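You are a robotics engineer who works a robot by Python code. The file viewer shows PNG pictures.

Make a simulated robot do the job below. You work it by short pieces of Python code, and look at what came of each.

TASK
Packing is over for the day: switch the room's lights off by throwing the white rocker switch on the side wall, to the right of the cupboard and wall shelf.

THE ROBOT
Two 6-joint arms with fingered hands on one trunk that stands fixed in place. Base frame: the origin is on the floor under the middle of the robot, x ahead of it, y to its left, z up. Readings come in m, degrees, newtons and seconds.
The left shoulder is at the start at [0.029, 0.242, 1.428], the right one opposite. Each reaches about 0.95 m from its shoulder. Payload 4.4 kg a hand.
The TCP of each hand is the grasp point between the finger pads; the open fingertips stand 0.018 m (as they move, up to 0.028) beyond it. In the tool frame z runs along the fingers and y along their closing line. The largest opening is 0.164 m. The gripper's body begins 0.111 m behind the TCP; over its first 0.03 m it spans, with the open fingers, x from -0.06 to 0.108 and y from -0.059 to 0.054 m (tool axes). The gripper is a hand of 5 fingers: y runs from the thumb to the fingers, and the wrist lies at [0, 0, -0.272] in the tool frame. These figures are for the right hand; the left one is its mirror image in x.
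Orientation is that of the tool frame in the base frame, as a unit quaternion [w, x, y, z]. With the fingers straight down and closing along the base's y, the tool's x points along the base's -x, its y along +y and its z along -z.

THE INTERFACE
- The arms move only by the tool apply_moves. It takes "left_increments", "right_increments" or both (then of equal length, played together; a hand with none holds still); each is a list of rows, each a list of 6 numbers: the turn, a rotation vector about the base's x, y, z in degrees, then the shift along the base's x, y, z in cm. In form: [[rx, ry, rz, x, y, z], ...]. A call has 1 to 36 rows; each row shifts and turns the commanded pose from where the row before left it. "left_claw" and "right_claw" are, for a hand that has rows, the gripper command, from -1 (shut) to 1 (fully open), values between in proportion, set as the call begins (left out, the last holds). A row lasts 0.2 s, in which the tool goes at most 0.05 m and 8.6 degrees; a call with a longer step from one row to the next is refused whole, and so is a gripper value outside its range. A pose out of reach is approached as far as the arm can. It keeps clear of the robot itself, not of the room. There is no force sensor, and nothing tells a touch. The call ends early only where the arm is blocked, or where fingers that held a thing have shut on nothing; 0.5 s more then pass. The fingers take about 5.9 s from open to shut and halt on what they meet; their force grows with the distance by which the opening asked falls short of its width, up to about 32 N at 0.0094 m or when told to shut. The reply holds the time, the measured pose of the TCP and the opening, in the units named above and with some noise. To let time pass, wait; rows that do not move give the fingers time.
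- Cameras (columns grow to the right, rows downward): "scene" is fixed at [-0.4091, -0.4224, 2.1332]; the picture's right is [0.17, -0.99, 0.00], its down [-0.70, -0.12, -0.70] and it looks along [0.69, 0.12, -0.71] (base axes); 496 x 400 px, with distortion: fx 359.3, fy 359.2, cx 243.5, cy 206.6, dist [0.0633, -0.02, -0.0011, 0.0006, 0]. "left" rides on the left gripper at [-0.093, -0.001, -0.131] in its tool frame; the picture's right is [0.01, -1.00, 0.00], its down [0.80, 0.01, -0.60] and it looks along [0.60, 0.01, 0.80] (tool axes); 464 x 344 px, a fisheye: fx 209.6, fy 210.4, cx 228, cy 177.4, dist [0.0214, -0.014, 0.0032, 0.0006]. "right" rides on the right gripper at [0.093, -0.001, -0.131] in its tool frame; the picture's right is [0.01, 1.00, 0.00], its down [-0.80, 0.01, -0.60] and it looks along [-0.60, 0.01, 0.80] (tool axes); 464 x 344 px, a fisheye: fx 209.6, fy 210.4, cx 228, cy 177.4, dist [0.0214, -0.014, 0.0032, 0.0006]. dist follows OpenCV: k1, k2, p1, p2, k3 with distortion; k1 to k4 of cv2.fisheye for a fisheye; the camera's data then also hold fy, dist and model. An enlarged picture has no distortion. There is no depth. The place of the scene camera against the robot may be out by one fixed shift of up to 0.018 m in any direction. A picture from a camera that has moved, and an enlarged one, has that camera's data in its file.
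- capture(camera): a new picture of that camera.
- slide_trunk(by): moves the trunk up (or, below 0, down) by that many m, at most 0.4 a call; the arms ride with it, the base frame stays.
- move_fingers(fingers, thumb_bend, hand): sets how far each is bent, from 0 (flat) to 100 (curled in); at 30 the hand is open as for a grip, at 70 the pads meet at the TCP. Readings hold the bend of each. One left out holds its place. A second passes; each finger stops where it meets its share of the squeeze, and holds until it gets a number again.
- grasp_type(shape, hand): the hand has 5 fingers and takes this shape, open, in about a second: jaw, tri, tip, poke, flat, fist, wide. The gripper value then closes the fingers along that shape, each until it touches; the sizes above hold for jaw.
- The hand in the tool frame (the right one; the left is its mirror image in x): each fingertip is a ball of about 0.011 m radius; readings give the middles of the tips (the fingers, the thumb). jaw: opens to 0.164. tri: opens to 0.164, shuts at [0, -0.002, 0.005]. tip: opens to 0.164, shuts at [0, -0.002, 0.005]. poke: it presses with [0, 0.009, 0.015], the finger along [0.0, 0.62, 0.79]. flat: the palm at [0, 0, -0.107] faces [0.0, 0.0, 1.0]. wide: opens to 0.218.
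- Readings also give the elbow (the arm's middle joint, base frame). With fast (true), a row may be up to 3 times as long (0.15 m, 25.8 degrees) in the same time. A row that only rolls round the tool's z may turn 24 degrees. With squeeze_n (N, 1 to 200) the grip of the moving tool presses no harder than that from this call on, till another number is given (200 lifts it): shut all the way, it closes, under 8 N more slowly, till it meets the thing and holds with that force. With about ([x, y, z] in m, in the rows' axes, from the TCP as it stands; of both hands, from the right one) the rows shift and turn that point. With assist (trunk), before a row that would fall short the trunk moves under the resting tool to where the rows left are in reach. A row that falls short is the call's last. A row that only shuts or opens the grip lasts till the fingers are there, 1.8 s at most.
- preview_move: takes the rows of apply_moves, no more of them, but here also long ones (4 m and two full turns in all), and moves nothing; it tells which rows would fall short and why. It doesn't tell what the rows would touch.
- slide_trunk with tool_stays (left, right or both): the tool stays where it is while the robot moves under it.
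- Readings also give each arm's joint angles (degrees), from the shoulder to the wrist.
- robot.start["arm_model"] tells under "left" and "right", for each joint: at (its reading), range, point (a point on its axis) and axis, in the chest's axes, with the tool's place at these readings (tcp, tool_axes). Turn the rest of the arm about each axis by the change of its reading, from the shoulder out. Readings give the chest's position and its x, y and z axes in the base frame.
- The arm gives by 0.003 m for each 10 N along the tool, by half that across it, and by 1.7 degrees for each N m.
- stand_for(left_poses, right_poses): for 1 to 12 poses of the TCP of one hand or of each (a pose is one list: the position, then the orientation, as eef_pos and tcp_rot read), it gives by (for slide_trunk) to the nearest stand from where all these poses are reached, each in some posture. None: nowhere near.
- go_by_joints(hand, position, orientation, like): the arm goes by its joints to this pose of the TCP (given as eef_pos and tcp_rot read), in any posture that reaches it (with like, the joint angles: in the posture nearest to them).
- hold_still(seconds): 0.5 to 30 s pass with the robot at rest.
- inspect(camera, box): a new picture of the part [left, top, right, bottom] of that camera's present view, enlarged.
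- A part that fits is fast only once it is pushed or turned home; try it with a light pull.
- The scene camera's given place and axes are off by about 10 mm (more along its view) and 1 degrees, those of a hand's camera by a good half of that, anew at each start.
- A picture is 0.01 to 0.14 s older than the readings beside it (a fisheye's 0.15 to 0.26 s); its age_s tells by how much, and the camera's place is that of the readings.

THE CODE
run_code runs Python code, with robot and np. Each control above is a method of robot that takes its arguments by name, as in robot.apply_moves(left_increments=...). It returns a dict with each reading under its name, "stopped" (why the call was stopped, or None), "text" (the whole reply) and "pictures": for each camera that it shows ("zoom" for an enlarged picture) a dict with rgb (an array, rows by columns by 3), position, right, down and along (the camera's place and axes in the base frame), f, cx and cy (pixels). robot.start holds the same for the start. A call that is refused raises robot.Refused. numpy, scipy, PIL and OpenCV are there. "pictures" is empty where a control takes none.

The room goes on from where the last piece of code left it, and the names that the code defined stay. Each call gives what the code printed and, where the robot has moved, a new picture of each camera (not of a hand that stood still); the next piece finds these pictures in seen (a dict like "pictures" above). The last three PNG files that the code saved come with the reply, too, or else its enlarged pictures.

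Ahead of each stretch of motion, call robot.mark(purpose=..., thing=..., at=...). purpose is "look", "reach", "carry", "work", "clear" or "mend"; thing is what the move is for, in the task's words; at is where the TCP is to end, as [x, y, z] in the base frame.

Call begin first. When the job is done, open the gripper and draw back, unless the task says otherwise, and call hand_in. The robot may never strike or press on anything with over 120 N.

Request:
begin()

```text
The code runs in /workdir/runs/start0.
t: 0.0
left_eef_pos: [0.2818, 0.3348, 1.3403]
left_tcp_rot: [-0.001, -0.001, 1.0, 0.001]
left_width: 0.1641
left_shape: jaw
left_bend: [30.0, 30.0]
left_fingertips: [[-0.0422, 0.0926, 0.0057], [-0.0145, 0.0931, 0.0057], [0.0138, 0.093, 0.006], [0.043, 0.0924, 0.0058], [0.0003, -0.0969, 0.0035]]
left_joint angles: [24.3, 120.2, 0.0, 133.6, -51.6, 87.2, -46.4]
left_elbow: [0.0248, 0.5475, 1.6102]
right_eef_pos: [0.2305, -0.8684, 1.3097]
right_tcp_rot: [-0.001, -0.001, 1.0, 0.0]
right_width: 0.1639
right_shape: jaw
right_bend: [30.0, 30.0]
right_fingertips: [[0.0433, 0.0926, 0.0073], [0.0138, 0.0921, 0.0067], [-0.0139, 0.0936, 0.007], [-0.0422, 0.0927, 0.0066], [-0.0001, -0.0954, 0.0047]]
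right_joint angles: [23.7, 97.4, 0.0, 30.2, -105.8, 108.3, 33.2]
right_elbow: [0.0825, -0.5895, 1.4902]
trunk travel left (down, up): [-0.678, 0.064]
chest position: [0.005, -0.0028, 1.4272]
chest axes: [[1.0, 0.0004, -0.0037], [-0.0004, 1.0, 0.0022], [0.0037, -0.0022, 1.0]]
at 0 s; pictures: scene, right, left
```

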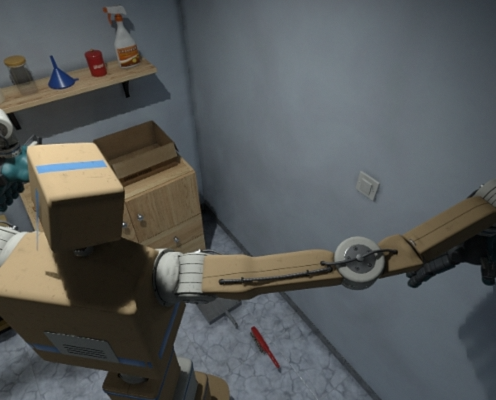

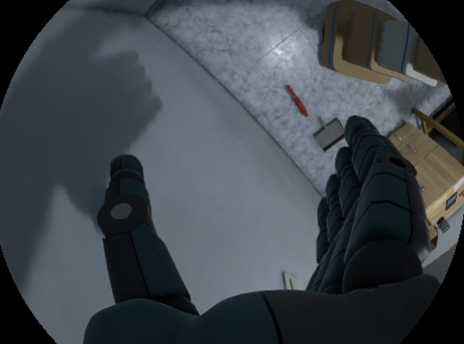

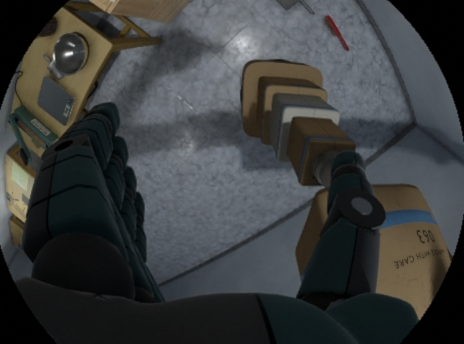

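```python
import cv2, json
from PIL import Image
s=robot.start
print(s.keys())
print(json.dumps(s['arm_model'],default=lambda o: np.asarray(o).tolist()))
for k,p in s['pictures'].items():
    print(k,{a:b for a,b in p.items() if a!='rgb'})
z1=robot.inspect(camera='scene',box=[340,160,400,210])
print({a:b for a,b in z1['pictures']['zoom'].items() if a!='rgb'})
z2=robot.inspect(camera='right',box=[260,250,330,310])
print({a:b for a,b in z2['pictures']['zoom'].items() if a!='rgb'})
```

```text
dict_keys(['stopped', 'text', 't', 'left_eef_pos', 'left_tcp_rot', 'left_width', 'left_shape', 'left_bend', 'left_fingertips', 'left_joint angles', 'left_elbow', 'right_eef_pos', 'right_tcp_rot', 'right_width', 'right_shape', 'right_bend', 'right_fingertips', 'right_joint angles', 'right_elbow', 'trunk travel left (down, up)', 'chest position', 'chest axes', 'pictures', 'arm_model'])
{"left": {"at": [24.34, 120.16, 0.0, 133.59, -51.64, 87.17, -46.45], "range": [[-66.0, 170.0], [-23.0, 147.0], [0.0, 0.0], [2.0, 144.0], [-164.0, 164.0], [-115.0, 115.0], [-172.0, 172.0]], "point": [[0.0161, 0.1736, 0.0007], [0.0249, 0.245, 0.0024], [0.0149, 0.3375, 0.0534], [0.0198, 0.5495, 0.1848], [0.1126, 0.4945, 0.1993], [0.2733, 0.3417, 0.1894], [0.2736, 0.3416, 0.1344]], "axis": [[0.0008, -0.956, -0.2934], [0.91, -0.1209, 0.3965], [0.0, 0.0, 0.0], [0.4037, 0.4751, -0.7818], [-0.7238, 0.6885, 0.0446], [0.6893, 0.7245, 0.0025], [-0.0051, 0.0014, 1.0]], "slides": [false, false, false, false, false, false, false], "tcp": [0.2747, 0.3413, -0.0826], "tool_axes": [[-1.0, 0.0003, -0.0051], [0.0004, 1.0, -0.0014], [0.0051, -0.0014, -1.0]]}, "right": {"at": [23.67, 97.44, 0.0, 30.15, -105.82, 108.35, 33.17], "range": [[-66.0, 170.0], [-23.0, 147.0], [0.0, 0.0], [2.0, 144.0], [-164.0, 164.0], [-115.0, 115.0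], [-172.0, 172.0]], "point": [[0.0161, -0.1672, 0.0015], [0.0247, -0.2387, 0.0034], [0.0318, -0.3434, 0.0188], [0.0768, -0.584, 0.0667], [0.1075, -0.6853, 0.0921], [0.2225, -0.8615, 0.163], [0.2227, -0.8616, 0.108]], "axis": [[-0.0008, -0.9547, 0.2977], [-0.9148, -0.1195, -0.3858], [0.0, 0.0, 0.0], [-0.3982, 0.1071, 0.911], [0.5179, -0.7935, 0.3196], [0.837, 0.5473, 0.0023], [0.0047, -0.003, -1.0]], "slides": [false, false, false, false, false, false, false], "tcp": [0.2238, -0.8623, -0.109], "tool_axes": [[-1.0, -0.0002, -0.0047], [-0.0002, 1.0, -0.003], [0.0047, -0.003, -1.0]]}}
scene {'position': array([-0.4091, -0.4224,  2.1332]), 'right': array([ 0.1682, -0.9858,  0.    ]), 'down': array([-0.6996, -0.1194, -0.7045]), 'along': array([ 0.6945,  0.1185, -0.7097]), 'f': 359.3, 'cx': 243.5, 'cy': 206.6, 'fy': 359.2, 'dist': array([ 0.0633, -0.02  , -0.0011,  0.0006,  0.    ]), 'model': 'radial', 'age_s': 0.14}
right {'position': array([ 0.1386, -0.8697,  1.4425]), 'right': array([-0.0127,  0.9999,  0.0012]), 'down': array([0.8015, 0.0094, 0.5979]), 'along': array([ 0.5978,  0.0086, -0.8016]), 'f': 209.6, 'cx': 228.0, 'cy': 177.4, 'fy': 210.4, 'dist': array([ 0.0214, -0.014 ,  0.0032,  0.0006]), 'model': 'fisheye', 'age_s': 0.178}
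left {'position': array([0.3758, 0.3335, 1.4723]), 'right': array([-0.0125, -0.9999, -0.0029]), 'down': array([-0.7999,  0.0082,  0.6001]), 'along': array([-0.6   ,  0.0098, -0.7999]), 'f': 209.6, 'cx': 228.0, 'cy': 177.4, 'fy': 210.4, 'dist': array([ 0.0214, -0.014 ,  0.0032,  0.0006]), 'model': 'fisheye', 'age_s': 0.234}
{'position': array([-0.4091, -0.4224,  2.1332]), 'right': array([ 0.1682, -0.9858,  0.    ]), 'down': array([-0.6996, -0.1194, -0.7045]), 'along': array([ 0.6945,  0.1185, -0.7097]), 'f': 2849.6, 'cx': -745.9, 'cy': 366.8, 'age_s': 0.14}
{'position': array([ 0.1386, -0.8697,  1.4425]), 'right': array([-0.0127,  0.9999,  0.0012]), 'down': array([0.8015, 0.0094, 0.5979]), 'along': array([ 0.5978,  0.0086, -0.8016]), 'f': 1016.8, 'cx': -162.5, 'cy': -357.3, 'age_s': 0.178}
at 0 s; pictures: 002_zoom.png, 003_zoom.png
```

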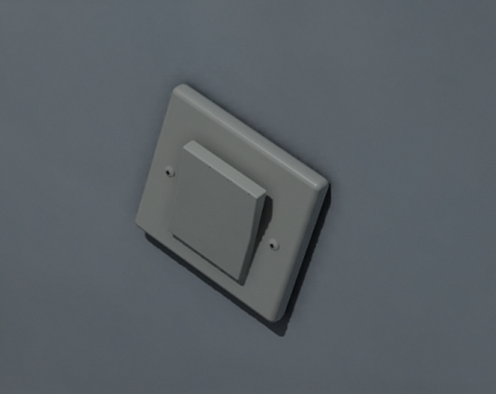

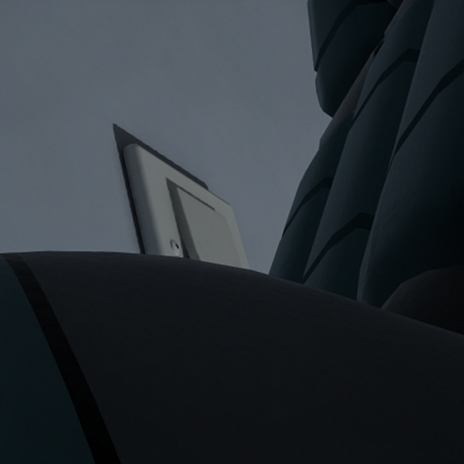

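```python
def ray(p,u,v):
    if 'model' in p:
        K=np.array([[p['f'],0,p['cx']],[0,p['fy'],p['cy']],[0,0,1.]])
        pt=np.array([[[u,v]]],float)
        if p['model']=='fisheye': x,y=cv2.fisheye.undistortPoints(pt,K,np.array(p['dist']))[0,0]
        else: x,y=cv2.undistortPoints(pt,K,np.array(p['dist']))[0,0]
    else: x,y=(u-p['cx'])/p['f'],(v-p['cy'])/p['f']
    d=p['right']*x+p['down']*y+p['along']
    return np.array(p['position']),d/np.linalg.norm(d)
def tri(rs):
    A=np.zeros((3,3));b=np.zeros(3)
    for o,d in rs:
        M=np.eye(3)-np.outer(d,d);A+=M;b+=M@o
    X=np.linalg.solve(A,b)
    return X,[np.linalg.norm(np.cross(X-o,d)) for o,d in rs]
def onplane(r,P,n):
    o,d=r; return o+d*((np.array(P)-o)@n)/(d@n)
Z1=z1['pictures']['zoom'];Z2=z2['pictures']['zoom']
print('near screw',tri([ray(Z1,273,244),ray(Z2,175,246)]))
print('near bottom corner',tri([ray(Z1,275,319),ray(Z2,134,146)]))
print('far bottom corner',tri([ray(Z1,136,223),ray(Z2,231,206)]))
print('rocker near bottom',tri([ray(Z1,240,282),ray(Z2,172,182)]))
for k in ['scene','right','left']:
    im=s['pictures'][k]['rgb']
    im=np.clip(255*(im/255.)**0.7,0,255).astype(np.uint8)
    Image.fromarray(im).resize((im.shape[1]*3,im.shape[0]*3),Image.BICUBIC).save(f'{k}_big.png')
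```

```text
near screw (array([ 0.61041799, -0.7186969 ,  1.24780759]), [np.float64(0.0025587437126718183), np.float64(0.00255874371267178)])
near bottom corner (array([ 0.6027904 , -0.7286687 ,  1.20854145]), [np.float64(0.002825712887882292), np.float64(0.0028257128878825814)])
far bottom corner (array([ 0.66172406, -0.6689368 ,  1.20744289]), [np.float64(0.00212004303168803), np.float64(0.00212004303168811)])
rocker near bottom (array([ 0.61449565, -0.71135395,  1.21880912]), [np.float64(0.0025580673679806137), np.float64(0.0025580673679806974)])
at 0 s; pictures: scene_big.png, right_big.png, left_big.png
```

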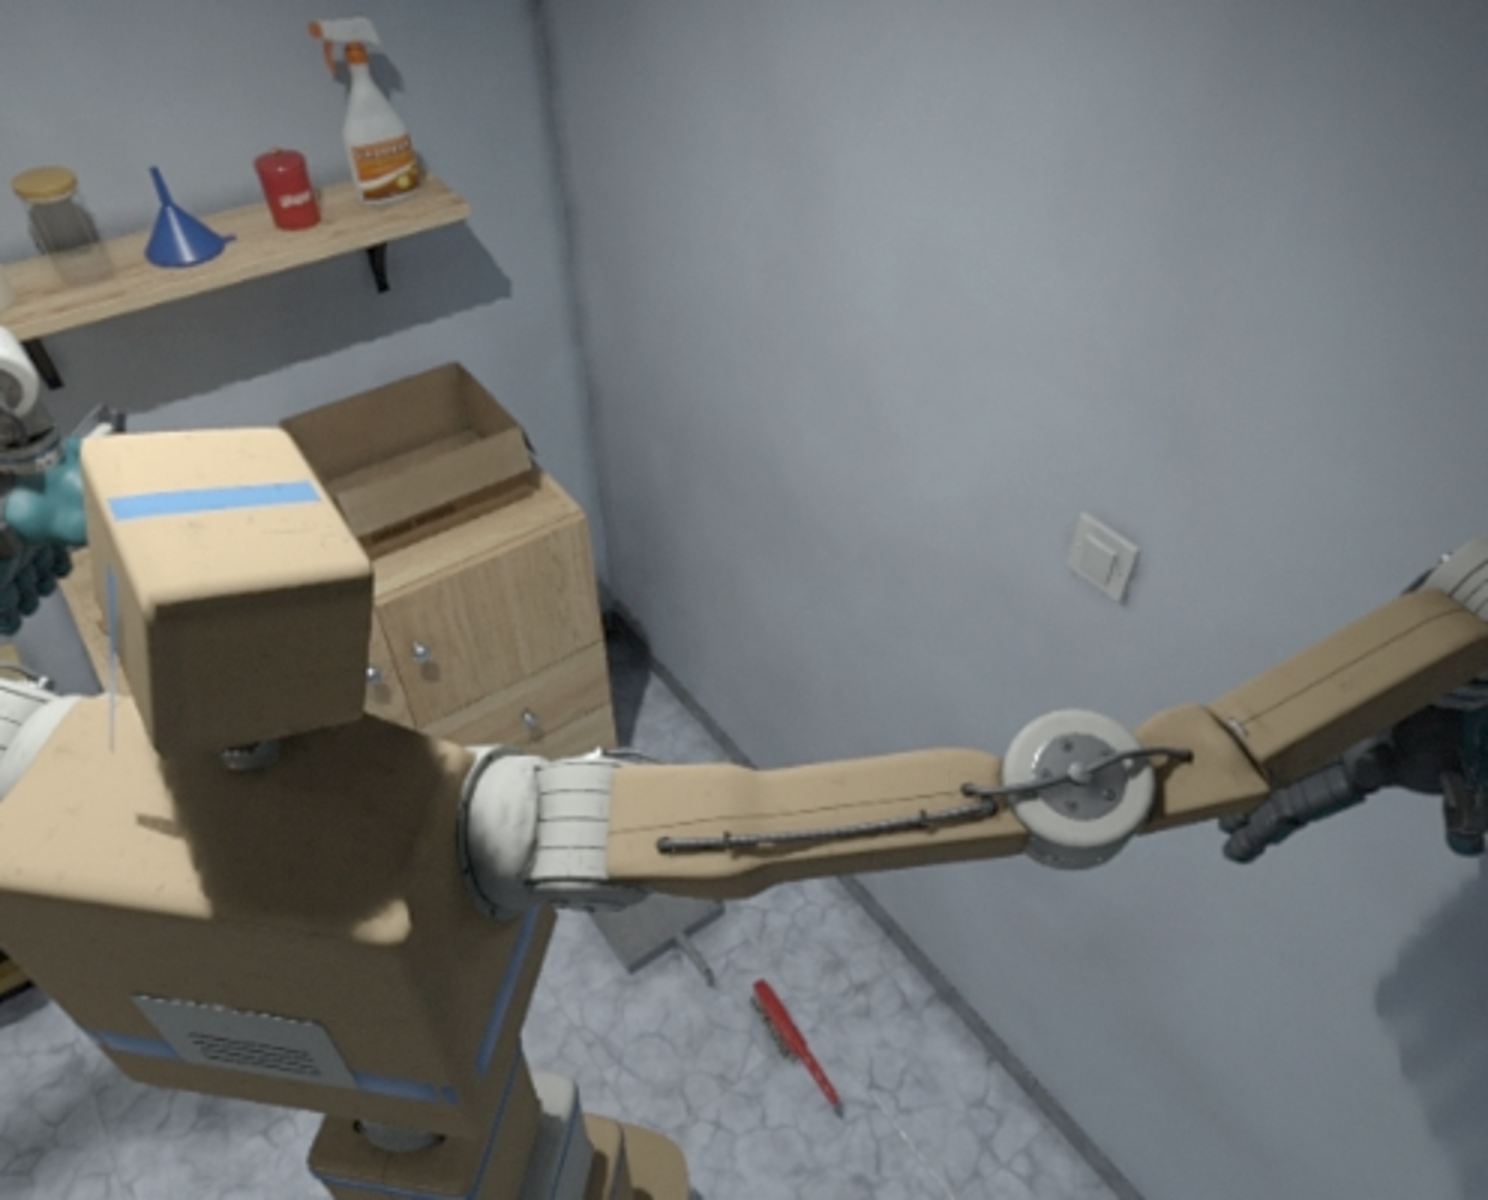

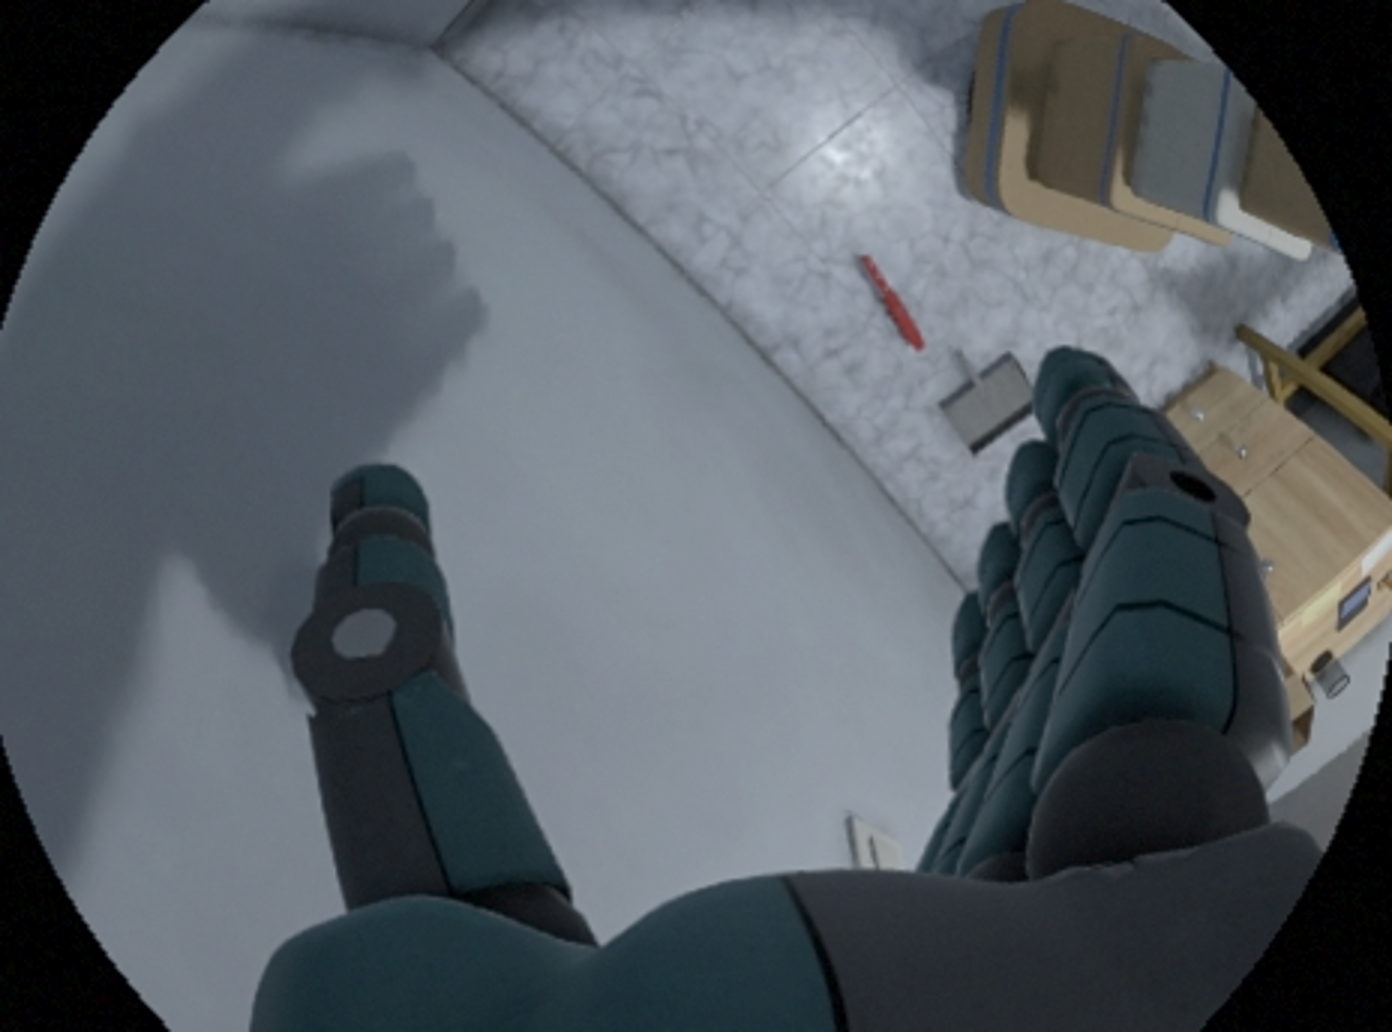

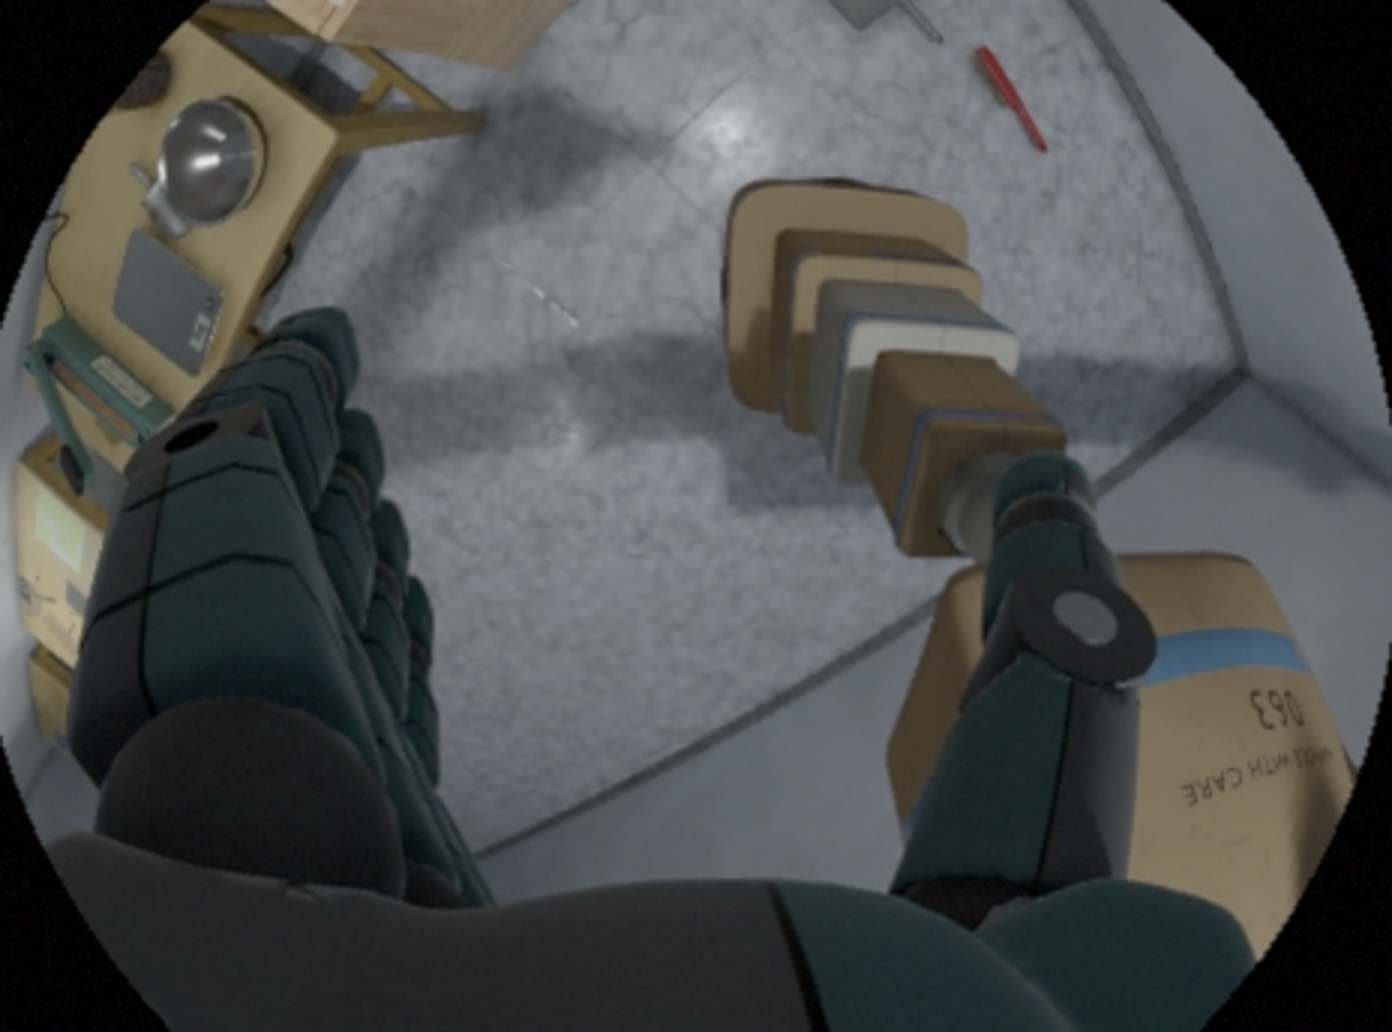

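```python
P=s['pictures']
def fl(k,pts,z=0):
    X=np.array([onplane(ray(P[k],(u+.5)/3-.5,(v+.5)/3-.5),[0,0,z],np.array([0,0,1.])) for u,v in pts])
    c=X.mean(0);d=np.linalg.svd(X-c)[2][0]; d*=np.sign(d[0])
    n=np.array([d[1],-d[0],0])
    print(k,X.round(3).tolist(),np.degrees(np.arctan2(d[1],d[0])),n,c@n)
fl('scene',[(650,668),(835,882),(1000,1065),(1118,1198)])
fl('right',[(447,58),(600,195),(750,343),(880,484),(965,588)])
fl('left',[(1068,5),(1140,135),(1200,265),(1236,368)])
```

```text
scene [[1.467, 0.119, 0.0], [0.904, -0.434, 0.0], [0.556, -0.792, 0.0], [0.354, -0.996, 0.0]] 45.0669963768998 [ 0.70793312 -0.70627947  0.        ] 0.9518273141305666
right [[-0.055, -1.384, 0.0], [0.293, -1.053, 0.0], [0.645, -0.705, 0.0], [1.037, -0.312, 0.0], [1.428, 0.071, 0.0]] 44.54459024703885 [ 0.70146414 -0.71270475  0.        ] 0.9521333517279993
left [[0.789, -0.556, 0.0], [0.508, -0.81, 0.0], [0.202, -1.118, 0.0], [-0.09, -1.415, 0.0]] 44.41709877986184 [ 0.69987653 -0.71426385  0.        ] 0.9426133767723891
at 0 s; pictures: none, as the robot has not moved
```

```python
from scipy.spatial.transform import Rotation as Rot, Slerp
from scipy.optimize import least_squares
a=np.radians(44.7); T=np.array([np.cos(a),np.sin(a),0]); N=np.array([T[1],-T[0],0]); U=np.array([0,0,1.])
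def W(p): return np.array([p@T,p@N,p[2]]).round(4)
for nm,uv,d in [('plate TL',(177,91),.940),('plate TR',(320,189),.940),('plate BR',(275,319),.940),('plate BL',(136,223),.940),('screw L',(169,172),.939),('screw R',(273,244),.939),('rock TL',(183,148),.932),('rock TR',(257,198),.932),('rock BR',(239,281),.938),('rock BL',(172,233),.938)]:
    print(nm,W(onplane(ray(Z1,*uv),N*d,N)))
def q2R(q): return Rot.from_quat([q[1],q[2],q[3],q[0]])
am=s['arm_model']['right']; C=np.array(s['chest position']); CA=np.array(s['chest axes']).T
def fk(q):
    R=np.eye(3);t=np.zeros(3);pts=[]
    for i in range(7):
        ax=np.array(am['axis'][i]);p=np.array(am['point'][i])
        pts.append(C+CA@(R@p+t))
        Ri=Rot.from_rotvec(ax*np.radians(q[i]-am['at'][i])).as_matrix()
        t=R@(p-Ri@p)+t;R=R@Ri
    return C+CA@(R@np.array(am['tcp'])+t),CA@R@np.array(am['tool_axes']).T,pts
def ik(p,R,q0):
    def f(q):
        pp,RR,_=fk(q);return np.r_[(pp-p)*3,Rot.from_matrix(RR@R.T).as_rotvec(),q[2]]
    r=least_squares(f,q0);return r.x,r.cost
p0=np.array(s['right_eef_pos']);R0=q2R(s['right_tcp_rot'])
def ori(roll,tilt=0):
    # roll 0: tool x down, y toward +T
    R=np.c_[-U,T,N]
    return Rot.from_matrix(R)*Rot.from_euler('z',roll,degrees=True)*Rot.from_euler('x',tilt,degrees=True)
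tip=np.array([0,.009,.015])
tgt=T*-0.04+N*0.933+U*1.262
for roll in [0,-45,-90,45,90,180]:
  for tilt in [0,15]:
    R1=ori(roll,tilt); p1=tgt-N*0.10-R1.apply(tip)
    q=np.array(am['at']);sl=Slerp([0,1],Rot.concatenate([R0,R1]));qs=[]
    for u in np.linspace(0,1,21):
        q,c=ik(p0+(p1-p0)*u,sl(u).as_matrix(),q);qs.append(q)
    qs=np.array(qs)
    print(roll,tilt,round(np.degrees((R1*R0.inv()).magnitude())),q.round(),c<1e-8,'maxstep',np.abs(np.diff(qs,axis=0)).max().round(1),'elbow',fk(q)[2][3].round(2),'finger',W(R1.apply([0,.62,.79])),'x',W(R1.apply([1,0,0])))
```

```text
plate TL [-0.0026  0.94    1.2939]
plate TR [-0.0856  0.94    1.2943]
plate BR [-0.0861  0.94    1.2144]
plate BL [-0.0016  0.94    1.2114]
screw L [-0.0114  0.939   1.2514]
screw R [-0.0734  0.939   1.2525]
rock TL [-0.0191  0.932   1.2751]
rock TR [-0.0625  0.932   1.2761]
rock BR [-0.0638  0.938   1.2224]
rock BL [-0.023  0.938  1.222]
0 0 99 [  -2.   49.   -0.  117. -212.   66.  163.] True maxstep 54.0 elbow [ 0.04 -0.51  1.19] finger [0.62 0.79 0.  ] x [ 0.  0. -1.]
0 15 105 [   9.   34.    0.  111. -226.   77.  154.] True maxstep 53.1 elbow [ 0.11 -0.44  1.14] finger [ 0.3944  0.9235 -0.    ] x [ 0.  0. -1.]
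-45 0 90 [ -65.  168.    0.  112. -160.   82.  226.] True maxstep 51.4 elbow [ 0.3  -0.37  1.59] finger [ 0.4384  0.79   -0.4384] x [-0.7071 -0.     -0.7071]
-45 15 101 [ -75.  183.   -0.  101. -137.   86.  230.] True maxstep 50.8 elbow [ 0.34 -0.3   1.53] finger [ 0.2789  0.9235 -0.2789] x [-0.7071 -0.     -0.7071]
-90 0 98 [  -0.   48.    0.  117. -211.   67.   71.] True maxstep 48.8 elbow [ 0.05 -0.51  1.19] finger [ 0.    0.79 -0.62] x [-1. -0. -0.]
-90 15 111 [ -79.  178.   -0.  102. -152.   96.  190.] True maxstep 48.5 elbow [ 0.33 -0.34  1.51] finger [-0.      0.9235 -0.3944] x [-1. -0. -0.]
45 0 120 [  -2.   47.    0.  116. -213.   65.  208.] True maxstep 133.5 elbow [ 0.04 -0.5   1.19] finger [0.4384 0.79   0.4384] x [ 0.7071  0.     -0.7071]
45 15 121 [   9.   43.   -0.  116. -206.   84.  195.] True maxstep 42.0 elbow [ 0.11 -0.48  1.18] finger [0.2789 0.9235 0.2789] x [ 0.7071  0.     -0.7071]
90 0 149 [  -1.   46.   -0.  115.  146.   65. -108.] True maxstep 44.1 elbow [ 0.05 -0.49  1.18] finger [0.   0.79 0.62] x [ 1.  0. -0.]
90 15 145 [   3.   57.   -0.  120. -187.   78.  248.] True maxstep 85.0 elbow [ 0.07 -0.54  1.24] finger [-0.      0.9235  0.3944] x [ 1.  0. -0.]
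180 0 148 [ -66.  172.    0.  111. -157.   81.   93.] True maxstep 35.8 elbow [ 0.31 -0.35  1.58] finger [-0.62  0.79  0.  ] x [ 0. -0.  1.]
180 15 159 [ -11.   63.   -0.  117. -207.   51.   -2.] True maxstep 46.4 elbow [-0.   -0.56  1.27] finger [-0.3944  0.9235  0.    ] x [ 0. -0.  1.]
at 0 s; pictures: none, as the robot has not moved
```

```python
idx=[0,1,3,4,5,6]
def ik(p,R,q0,it=60):
    q=np.array(q0,float)
    def f(q):
        pp,RR,_=fk(q);return np.r_[(pp-p)*3,Rot.from_matrix(RR@R.T).as_rotvec()]
    for _ in range(it):
        e=f(q)
        if np.linalg.norm(e)<1e-5:break
        J=np.array([(f(q+np.eye(7)[i]*.01)-e)/.01 for i in idx]).T
        d=-np.linalg.solve(J.T@J+1e-9*np.eye(6),J.T@e)
        d*=min(1,5/np.abs(d).max());q[idx]+=d
    return q,np.linalg.norm(e)
def track(pa,Ra,pb,Rb,q,n=15):
    sl=Slerp([0,1],Rot.concatenate([Ra,Rb]));qs=[];E=0
    for u in np.linspace(0,1,n):
        q,c=ik(pa+(pb-pa)*u,sl(u).as_matrix(),q);qs.append(q);E=max(E,c)
    return np.array(qs),E
tgt=T*-0.041+N*0.933+U*1.265
def ori2(roll,yaw,pitch):
    return Rot.from_rotvec(U*np.radians(yaw))*Rot.from_rotvec(T*np.radians(pitch))*ori(roll)
for yaw in [0,15,30]:
  for pitch in [0,15,30,45]:
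    R1=ori2(-90,yaw,pitch); p2=tgt-R1.apply(tip);p1=p2-N*.07
    qs,E=track(p0,R0,p1,R1,am['at']);q2,E2=track(p1,R1,p2,R1,qs[-1],4)
    print(yaw,pitch,'z',W(R1.apply([0,0,1])).round(2),qs[-1].round(),q2[-1].round(),round(max(E,E2),3),'min',qs.min(0).round(),'max',qs.max(0).round())
```

```text
0 0 z [-0.  1. -0.] [ -66.  168.    0.  107. -161.   77.  179.] [ -71.  167.    0.   91. -162.   66.  178.] 0.35 min [ -66.   96.    0.   27. -163.   62.   31.] max [ 29. 168.   0. 117. -63. 109. 179.]
0 15 z [-0.    0.97 -0.26] [   7.   61.    0.  114. -183.   76.   67.] [  14.   59.    0.   99. -182.   66.   62.] 0.285 min [ -19.   61.    0.   27. -183.   65.   31.] max [ 29. 112.   0. 115. -63. 109.  99.]
0 30 z [ 0.    0.87 -0.5 ] [ -42.  151.    0.  106. -143.   38.  140.] [ -52.  156.    0.   88. -140.   25.  140.] 0.215 min [ -42.   96.    0.   27. -143.   38.   31.] max [ 29. 151.   0. 106. -63. 109. 140.]
0 45 z [-0.    0.71 -0.71] [-39. 150.   0.  95. -97.  25.  94.] [-53. 156.   0.  75. -61.  18.  62.] 0.132 min [ -39.   96.    0.   27. -112.   25.   31.] max [ 29. 150.   0.  95. -70. 109.  94.]
15 0 z [ 0.26  0.97 -0.  ] [ -10.   67.    0.  112. -205.   48.   90.] [  -0.   63.    0.   98. -202.   37.   85.] 0.439 min [ -28.   67.    0.   27. -205.   48.   31.] max [ 29. 116.   0. 120. -63. 109. 122.]
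15 15 z [ 0.25  0.93 -0.26] [ -47.  138.    0.  111. -187.   52.  157.] [ -57.  147.    0.   95. -191.   44.  173.] 0.37 min [ -47.   96.    0.   27. -187.   44.   31.] max [ 29. 138.   0. 116. -63. 109. 157.]
15 30 z [ 0.22  0.84 -0.5 ] [  -2.   90.    0.  109. -144.   55.   68.] [  12.   76.    0.   94. -143.   56.   46.] 0.267 min [ -20.   90.    0.   27. -144.   43.   31.] max [ 29. 113.   0. 109. -63. 109.  86.]
15 45 z [ 0.18  0.68 -0.71] [-34. 138.   0.  96. -98.  20.  73.] [-51. 148.   0.  76. -32.  11.  17.] 0.161 min [ -34.   96.    0.   27. -112.   20.   31.] max [ 29. 138.   0.  96. -67. 109.  73.]
30 0 z [ 0.5   0.87 -0.  ] [ -32.  111.    0.  122. -150.   18.   97.] [  -6.   72.    0.   90. -221.   15.  113.] 1.082 min [ -32.   96.    0.   27. -150.   18.   31.] max [ 29. 114.   0. 122. -62. 109.  97.]
30 15 z [ 0.48  0.84 -0.26] [ -27.  111.    0.  114. -138.   15.   81.] [  -5.   82.    0.   92. -154.   19.   59.] 0.75 min [ -27.   96.    0.   27. -138.   15.   31.] max [ 29. 115.   0. 115. -63. 109.  81.]
30 30 z [ 0.43  0.75 -0.5 ] [ -21.  110.    0.  104. -125.   18.   62.] [   5.   84.    0.   88. -117.   37.   24.] 0.317 min [ -23.   96.    0.   27. -125.   18.   31.] max [ 29. 115.   0. 105. -61. 109.  66.]
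30 45 z [ 0.35  0.61 -0.71] [-30. 128.   0.  92. -70.  16.  24.] [-53. 144.   0.  70.  18.  18. -47.] 0.184 min [ -30.   96.    0.   27. -112.   16.   24.] max [ 29. 128.   0.  93. -65. 109.  49.]
at 0 s; pictures: none, as the robot has not moved
```

```python
for yaw in [0,10,20,30]:
  for pitch in [0,10,20,25,30,38]:
    R1=ori2(-90,yaw,pitch); p2=tgt-R1.apply(tip);p1=p2-N*.07
    q,e=ik(p2,R1.as_matrix(),[14,59,0,99,-170,66,62])
    q2,E2=track(p2,R1,p1,R1,q,4)
    print(yaw,pitch,'z',W(R1.apply([0,0,1])).round(2),'pre',q2[-1].round(),'press',q.round(),round(max(e,E2),3))
```

```text
0 0 z [-0.  1. -0.] pre [   2.   50.    0.  112. -209.   64.   72.] press [  10.   51.    0.   98. -208.   55.   73.] 0.0
0 10 z [ 0.    0.98 -0.17] pre [   5.   57.    0.  114. -192.   72.   68.] press [  12.   56.    0.  100. -190.   63.   65.] 0.0
0 20 z [ 0.    0.94 -0.34] pre [   9.   64.    0.  113. -175.   78.   66.] press [  16.   61.    0.   98. -175.   69.   59.] 0.0
0 25 z [-0.    0.91 -0.42] pre [  11.   67.    0.  112. -167.   81.   64.] press [  19.   63.    0.   97. -168.   72.   56.] 0.0
0 30 z [ 0.    0.87 -0.5 ] pre [  14.   69.    0.  110. -160.   83.   62.] press [  22.   64.    0.   94. -162.   76.   52.] 0.0
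0 38 z [-0.    0.79 -0.62] pre [  19.   70.    0.  105. -150.   87.   58.] press [  28.   64.    0.   89. -154.   81.   46.] 0.0
10 0 z [ 0.17  0.98 -0.  ] pre [  -6.   61.    0.  113. -204.   54.   83.] press [   3.   59.    0.   98. -203.   44.   80.] 0.0
10 10 z [ 0.17  0.97 -0.17] pre [  -4.   71.    0.  115. -185.   59.   79.] press [   5.   66.    0.  100. -182.   50.   69.] 0.0
10 20 z [ 0.16  0.93 -0.34] pre [  -1.   78.    0.  114. -166.   62.   74.] press [   9.   70.    0.   99. -164.   56.   60.] 0.0
10 25 z [ 0.16  0.89 -0.42] pre [   1.   81.    0.  112. -157.   63.   71.] press [  12.   71.    0.   97. -156.   59.   55.] 0.0
10 30 z [ 0.15  0.85 -0.5 ] pre [   4.   82.    0.  110. -149.   66.   66.] press [  16.   72.    0.   95. -149.   63.   49.] 0.0
10 38 z [ 0.14  0.78 -0.62] pre [  11.   81.    0.  105. -138.   71.   57.] press [  22.   71.    0.   89. -142.   71.   41.] 0.0
20 0 z [ 0.34  0.94 -0.  ] pre [ -13.   72.    0.  111. -208.   41.   99.] press [  -3.   67.    0.   96. -204.   30.   91.] 0.0
20 10 z [ 0.34  0.93 -0.17] pre [ -15.   84.    0.  113. -187.   43.   95.] press [  -2.   74.    0.   98. -177.   34.   74.] 0.0
20 20 z [ 0.32  0.88 -0.34] pre [ -15.   96.    0.  112. -167.   41.   91.] press [   2.   79.    0.   97. -154.   39.   58.] 0.0
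20 25 z [ 0.31  0.85 -0.42] pre [ -13.   99.    0.  110. -155.   40.   84.] press [   5.   79.    0.   95. -144.   44.   49.] 0.0
20 30 z [ 0.3   0.81 -0.5 ] pre [  -9.   99.    0.  108. -142.   42.   72.] press [   9.   79.    0.   92. -136.   49.   42.] 0.0
20 38 z [ 0.27  0.74 -0.62] pre [   1.   93.    0.  103. -126.   52.   53.] press [  18.   77.    0.   87. -128.   60.   31.] 0.0
30 0 z [ 0.5   0.87 -0.  ] pre [ -20.   81.    0.  106. -224.   30.  124.] press [  -6.   72.    0.   90. -221.   15.  113.] 0.0
30 10 z [ 0.49  0.85 -0.17] pre [ -26.   97.    0.  107. -207.   30.  126.] press [  -6.   79.    0.   92. -174.   16.   76.] 0.0
30 20 z [ 0.47  0.81 -0.34] pre [ -28.  109.    0.  106. -191.   22.  124.] press [  -3.   84.    0.   91. -137.   23.   44.] 0.054
30 25 z [ 0.45  0.78 -0.42] pre [ -26.  111.    0.  103. -169.   16.  105.] press [   0.   85.    0.   90. -125.   29.   33.] 0.07
30 30 z [ 0.43  0.75 -0.5 ] pre [ -22.  111.    0.  102. -135.   18.   72.] press [   5.   84.    0.   88. -117.   37.   24.] 0.078
30 38 z [ 0.39  0.68 -0.62] pre [ -13.  107.    0.   99. -109.   29.   44.] press [  15.   81.    0.   83. -113.   52.   15.] 0.0
at 0 s; pictures: none, as the robot has not moved
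```

```python
R1=ori2(-90,10,27); p1=tgt-R1.apply(tip)-N*.06
robot.mark(purpose='reach',thing='white rocker switch',at=p1.round(3).tolist())
r=robot.grasp_type(shape='poke',hand='right')
print(r['text'])
```

```text
t: 1.6
left_eef_pos: [0.2815, 0.3352, 1.3406]
left_tcp_rot: [-0.002, -0.001, 1.0, 0.002]
left_width: 0.1641
left_shape: jaw
left_bend: [30.0, 30.0]
left_fingertips: [[-0.0422, 0.0926, 0.0057], [-0.0145, 0.0931, 0.0057], [0.0138, 0.093, 0.006], [0.043, 0.0924, 0.0058], [0.0003, -0.0969, 0.0035]]
left_joint angles: [24.3, 120.3, 0.0, 133.5, -51.6, 87.3, -46.5]
left_elbow: [0.0257, 0.5453, 1.6119]
right_eef_pos: [0.2303, -0.868, 1.3097]
right_tcp_rot: [-0.002, -0.001, 1.0, 0.001]
right_width: 0.0001
right_shape: poke
right_bend: [72.0, 70.0]
right_fingertips: [[0.0432, 0.0167, -0.0204], [0.0143, 0.0171, -0.0211], [-0.0139, 0.0186, -0.0201], [-0.0433, 0.0182, -0.0204], [-0.0003, 0.0067, -0.0017]]
right_joint angles: [24.4, 97.2, 0.0, 29.9, -106.6, 108.6, 33.0]
right_elbow: [0.081, -0.5871, 1.4873]
trunk travel left (down, up): [-0.678, 0.064]
chest position: [0.005, -0.0027, 1.4272]
chest axes: [[1.0, 0.0, -0.0037], [0.0, 1.0, 0.0022], [0.0037, -0.0022, 1.0]]
at 2 s; pictures: scene, right
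```

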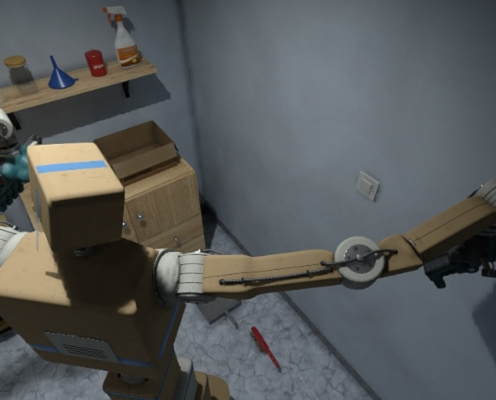

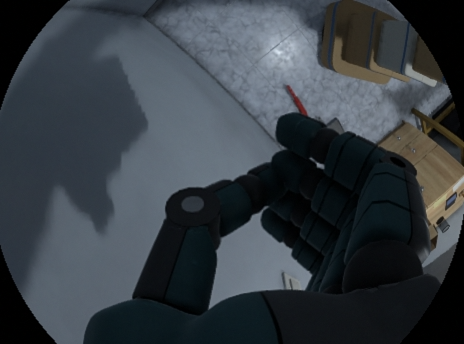

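```python
def save(p,name,k=2,g=0.6):
    im=np.clip(255*(p['rgb']/255.)**g,0,255).astype(np.uint8)
    Image.fromarray(im).resize((im.shape[1]*k,im.shape[0]*k),Image.BICUBIC).save(name)
c=robot.capture(camera='right');print(c['text'])
za=robot.inspect(camera='right',box=[150,90,400,300])['pictures']['zoom'];save(za,'a.png',2,.45)
zb=robot.inspect(camera='scene',box=[400,210,496,300])['pictures']['zoom'];save(zb,'b.png',2,.45)
```

```text
taken
at 2 s; pictures: a.png, b.png
```

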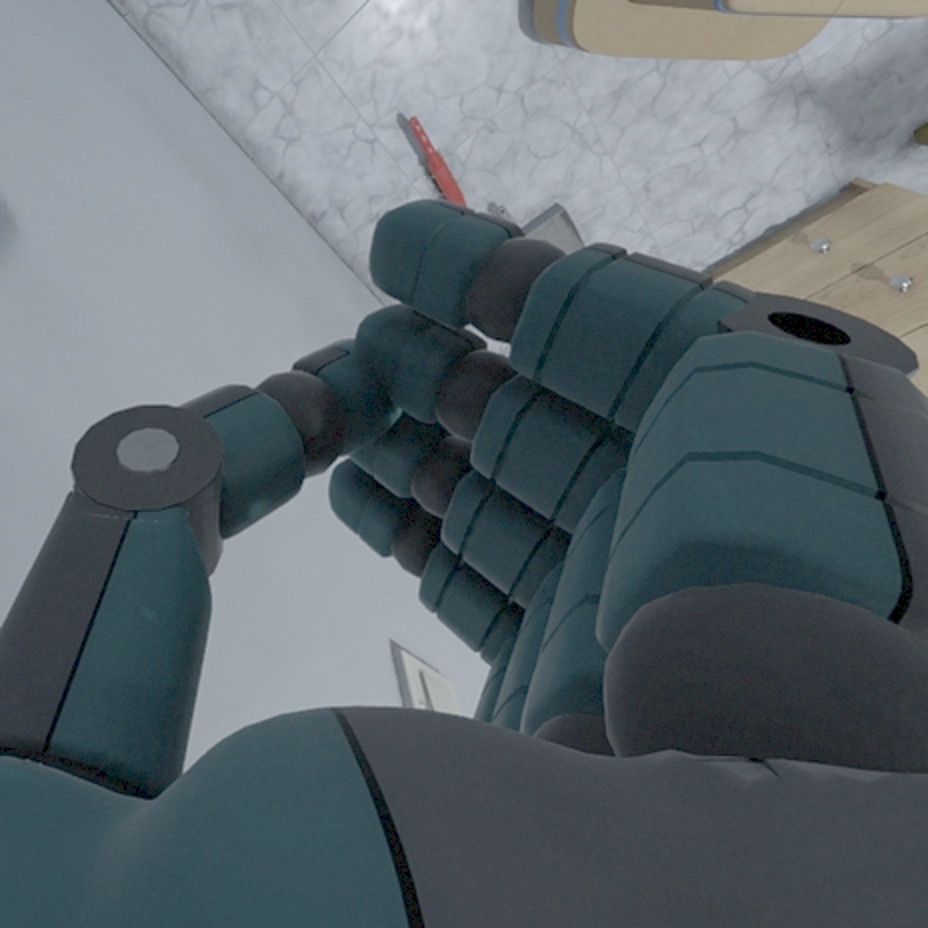

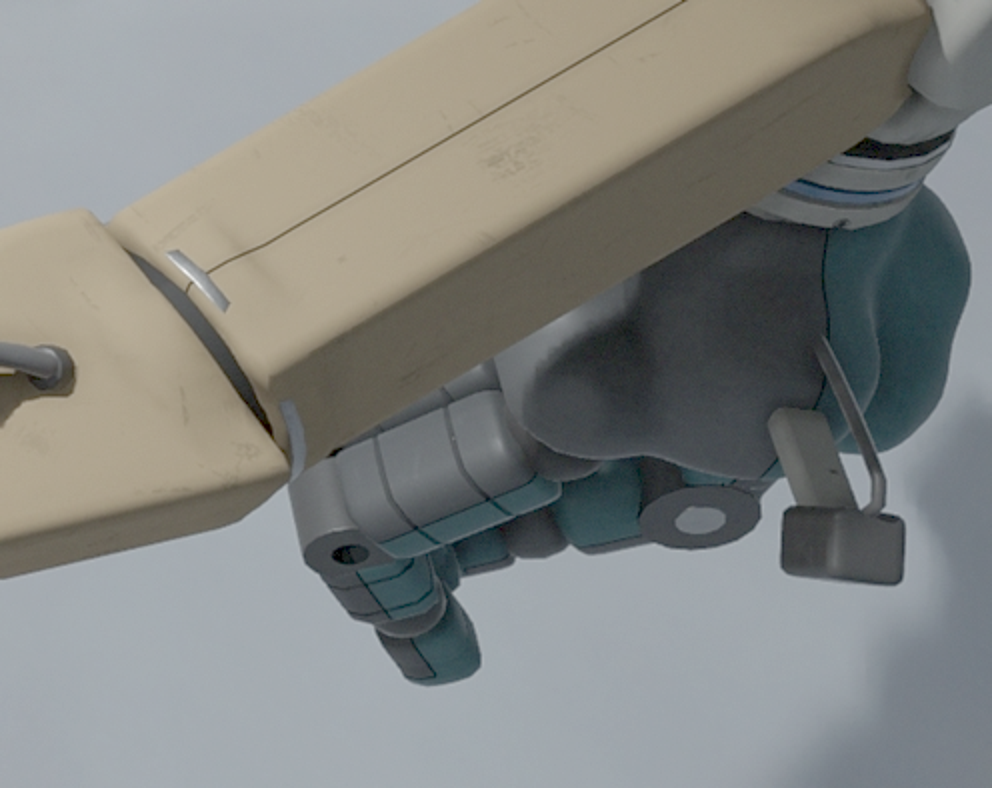

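```python
p0=np.array(r['right_eef_pos']);R0=q2R(r['right_tcp_rot'])
th=np.array(r['right_fingertips'][4])
R1=ori2(-90,8,27); p1=tgt-N*(0.011+0.06)-R1.apply(th)
qa,e=ik(p0,R0.as_matrix(),r['right_joint angles']);print(qa,e)
qb,e=ik(p1,R1.as_matrix(),[5,76,0,109,-157,69,66]);print(qb,e,p1)
box=np.array([[x,y,z] for x in(-.064,.064) for y in(-.059,.087) for z in(-.173,-.04)]+[[.11,0,-.12],[0,.007,.012],[.055,.017,-.01],[-.055,.017,-.01]])
def path(qa,qb,n):
    out=[]
    for u in np.linspace(0,1,n+1):
        w=u*u*(3-2*u)*.7+.3*u
        q=qa+(qb-qa)*w;p,R,pts=fk(q);out.append((p,Rot.from_matrix(R),q,pts))
    return out
pp=path(qa,qb,18)
for p,R,q,pts in pp: print(W(p),'hand maxN',((p+R.apply(box))@N).max().round(3),'wrist',W(pts[5]),'elbow',pts[3].round(2))
def rows_of(ps):
    return [np.r_[np.degrees((b[1]*a[1].inv()).as_rotvec()),(b[0]-a[0])*100].round(3).tolist() for a,b in zip(ps[:-1],ps[1:])]
rows=rows_of(pp)
print(np.array([[np.linalg.norm(x[:3]),np.linalg.norm(x[3:])] for x in rows]).max(0))
print(robot.preview_move(right_increments=rows)['text'])
```

```text
[  29.53701725   95.43053027    0.           27.27824592 -112.68595808
  109.00499074   30.91840324] 1.1784309830120368e-07
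[   6.4163467    74.82064089    0.          108.85360436 -157.05913778
   67.40910811   64.20054868] 1.8342565135271995e-06 [ 0.58062619 -0.64454813  1.27019796]
[-0.4468  0.779   1.3097] hand maxN 0.867 wrist [-0.4465  0.7801  1.5817] elbow [ 0.09 -0.59  1.49]
[-0.4457  0.7857  1.3074] hand maxN 0.872 wrist [-0.436   0.784   1.5792] elbow [ 0.1  -0.59  1.48]
[-0.4433  0.796   1.304 ] hand maxN 0.882 wrist [-0.42    0.7892  1.575 ] elbow [ 0.1  -0.59  1.48]
[-0.439   0.8093  1.3001] hand maxN 0.894 wrist [-0.3993  0.7947  1.5688] elbow [ 0.1  -0.59  1.47]
[-0.4319  0.8253  1.2959] hand maxN 0.907 wrist [-0.3745  0.7995  1.5605] elbow [ 0.1  -0.59  1.47]
[-0.421   0.8431  1.2915] hand maxN 0.922 wrist [-0.3464  0.8026  1.5499] elbow [ 0.1  -0.59  1.46]
[-0.4056  0.8618  1.2872] hand maxN 0.937 wrist [-0.316   0.803   1.5372] elbow [ 0.1  -0.59  1.45]
[-0.385   0.8803  1.2831] hand maxN 0.95 wrist [-0.2843  0.8     1.5226] elbow [ 0.1  -0.59  1.44]
[-0.3589  0.8973  1.279 ] hand maxN 0.96 wrist [-0.2524  0.7931  1.5066] elbow [ 0.1  -0.59  1.43]
[-0.3275  0.9113  1.2752] hand maxN 0.966 wrist [-0.2214  0.7823  1.4899] elbow [ 0.1  -0.59  1.41]
[-0.2917  0.9212  1.2718] hand maxN 0.966 wrist [-0.1923  0.7677  1.4731] elbow [ 0.1  -0.59  1.4 ]
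[-0.2529  0.9261  1.2688] hand maxN 0.961 wrist [-0.1658  0.7501  1.457 ] elbow [ 0.09 -0.59  1.39]
[-0.2128  0.9257  1.2666] hand maxN 0.95 wrist [-0.1426  0.7301  1.4421] elbow [ 0.09 -0.59  1.38]
[-0.1732  0.9204  1.2654] hand maxN 0.935 wrist [-0.1229  0.7089  1.4289] elbow [ 0.09 -0.59  1.37]
[-0.1361  0.911   1.2652] hand maxN 0.917 wrist [-0.1068  0.6878  1.4177] elbow [ 0.09 -0.59  1.36]
[-0.1031  0.8991  1.2659] hand maxN 0.906 wrist [-0.0942  0.6678  1.4087] elbow [ 0.08 -0.58  1.35]
[-0.0756  0.8865  1.2672] hand maxN 0.893 wrist [-0.0849  0.6502  1.4017] elbow [ 0.08 -0.58  1.35]
[-0.0545  0.875   1.2688] hand maxN 0.882 wrist [-0.0783  0.6361  1.3968] elbow [ 0.08 -0.58  1.34]
[-0.0407  0.8666  1.2702] hand maxN 0.874 wrist [-0.0744  0.6265  1.3937] elbow [ 0.08 -0.58  1.34]
[6.66175788 4.02025347]
every row is in reach
right fingertips at the last pose, as now bent (base frame): [[0.532, -0.66, 1.266], [0.549, -0.637, 1.266], [0.566, -0.614, 1.266], [0.584, -0.591, 1.266], [0.576, -0.639, 1.267]]
at 2 s; pictures: scene
```

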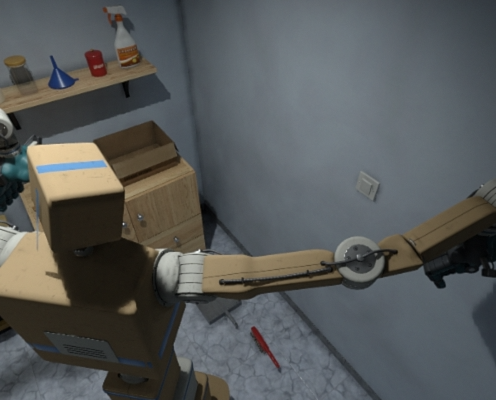

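```python
from scipy.optimize import minimize
def bez(c1,c2,w): return (1-w)**3*qa+3*w*(1-w)**2*c1+3*w*w*(1-w)*c2+w**3*qb
def cs(x):
    c1=qa+(qb-qa)/3;c2=qa+2*(qb-qa)/3;c1[idx]+=x[:6];c2[idx]+=x[6:];return c1,c2
sl=Slerp([0,1],Rot.concatenate([R0,R1]))
def res(x):
    c1,c2=cs(x);o=[x*0.002]
    for w in np.linspace(0,1,13)[1:-1]:
        q=bez(c1,c2,w);p,R,pts=fk(q)
        o+= [(p-(p0+(p1-p0)*w))*1.0,[max(0,((p+box@R.T)@N).max()-.872)*20],(Rot.from_matrix(R)*sl(w).inv()).as_rotvec()*.1,[max(0,q[1]-(qa[1]+(qb[1]-qa[1])*w))*.02]]
    return np.concatenate(o)
sol=least_squares(res,np.zeros(12));c1,c2=cs(sol.x)
pp=[]
for u in np.linspace(0,1,19):
    w=u*u*(3-2*u)*.7+.3*u
    q=bez(c1,c2,w);p,R,pts=fk(q);pp.append((p,Rot.from_matrix(R),q,pts))
for p,R,q,pts in pp: print(W(p),'maxN',((p+R.apply(box))@N).max().round(3),'wrist',W(pts[5]).round(2),q.round())
rows=rows_of(pp)
print(np.array([[np.linalg.norm(x[:3]),np.linalg.norm(x[3:])] for x in rows]).round(1).T)
print(robot.preview_move(right_increments=rows)['text'])
```

```text
[-0.4468  0.779   1.3097] maxN 0.867 wrist [-0.45  0.78  1.58] [  30.   95.    0.   27. -113.  109.   31.]
[-0.4358  0.7786  1.311 ] maxN 0.869 wrist [-0.43  0.78  1.58] [  29.   95.    0.   30. -113.  110.   32.]
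[-0.4199  0.7781  1.3122] maxN 0.872 wrist [-0.41  0.79  1.58] [  28.   94.    0.   35. -113.  112.   32.]
[-0.4005  0.778   1.3126] maxN 0.873 wrist [-0.37  0.79  1.58] [  27.   94.    0.   41. -114.  114.   34.]
[-0.3785  0.7787  1.3117] maxN 0.873 wrist [-0.34  0.8   1.58] [  27.   93.    0.   47. -114.  116.   36.]
[-0.3545  0.7809  1.309 ] maxN 0.87 wrist [-0.29  0.79  1.57] [  26.   91.    0.   54. -116.  116.   38.]
[-0.3288  0.7853  1.3045] maxN 0.865 wrist [-0.25  0.78  1.57] [  24.   90.    0.   62. -117.  116.   40.]
[-0.301   0.792   1.2984] maxN 0.867 wrist [-0.21  0.77  1.55] [  23.   89.    0.   70. -119.  115.   43.]
[-0.2711  0.8008  1.2915] maxN 0.869 wrist [-0.17  0.75  1.54] [  22.   87.    0.   77. -122.  113.   45.]
[-0.2391  0.8112  1.2846] maxN 0.871 wrist [-0.14  0.73  1.53] [  21.   85.    0.   84. -125.  110.   48.]
[-0.2057  0.8222  1.2787] maxN 0.872 wrist [-0.12  0.71  1.51] [  20.   84.    0.   90. -129.  106.   51.]
[-0.172   0.8327  1.2745] maxN 0.872 wrist [-0.1   0.69  1.49] [  18.   82.    0.   95. -133.  100.   54.]
[-0.1398  0.842   1.2722] maxN 0.871 wrist [-0.08  0.67  1.48] [  16.   81.    0.  100. -137.   95.   56.]
[-0.1108  0.8496  1.2715] maxN 0.867 wrist [-0.08  0.66  1.46] [  14.   79.    0.  103. -141.   89.   59.]
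[-0.0866  0.8555  1.2717] maxN 0.863 wrist [-0.07  0.64  1.44] [  13.   78.    0.  105. -145.   83.   60.]
[-0.0677  0.8599  1.2719] maxN 0.866 wrist [-0.07  0.64  1.43] [  11.   77.    0.  107. -149.   78.   62.]
[-0.0542  0.8631  1.2718] maxN 0.87 wrist [-0.07  0.63  1.41] [   9.   76.    0.  108. -152.   74.   63.]
[-0.0455  0.8652  1.2711] maxN 0.872 wrist [-0.07  0.63  1.4 ] [   7.   75.    0.  109. -155.   70.   64.]
[-0.0407  0.8666  1.2702] maxN 0.874 wrist [-0.07  0.63  1.39] [   6.   75.    0.  109. -157.   67.   64.]
[[2.5 3.7 4.5 5.1 5.5 5.8 6.2 6.6 7.1 7.6 7.8 7.7 7.3 6.6 5.7 4.6 3.4 2.2]
 [1.1 1.6 1.9 2.2 2.4 2.7 2.9 3.2 3.4 3.6 3.6 3.4 3.  2.5 1.9 1.4 0.9 0.5]]
every row is in reach
right fingertips at the last pose, as now bent (base frame): [[0.532, -0.66, 1.265], [0.549, -0.637, 1.265], [0.566, -0.614, 1.266], [0.584, -0.591, 1.266], [0.576, -0.639, 1.266]]
at 2 s; pictures: scene
```

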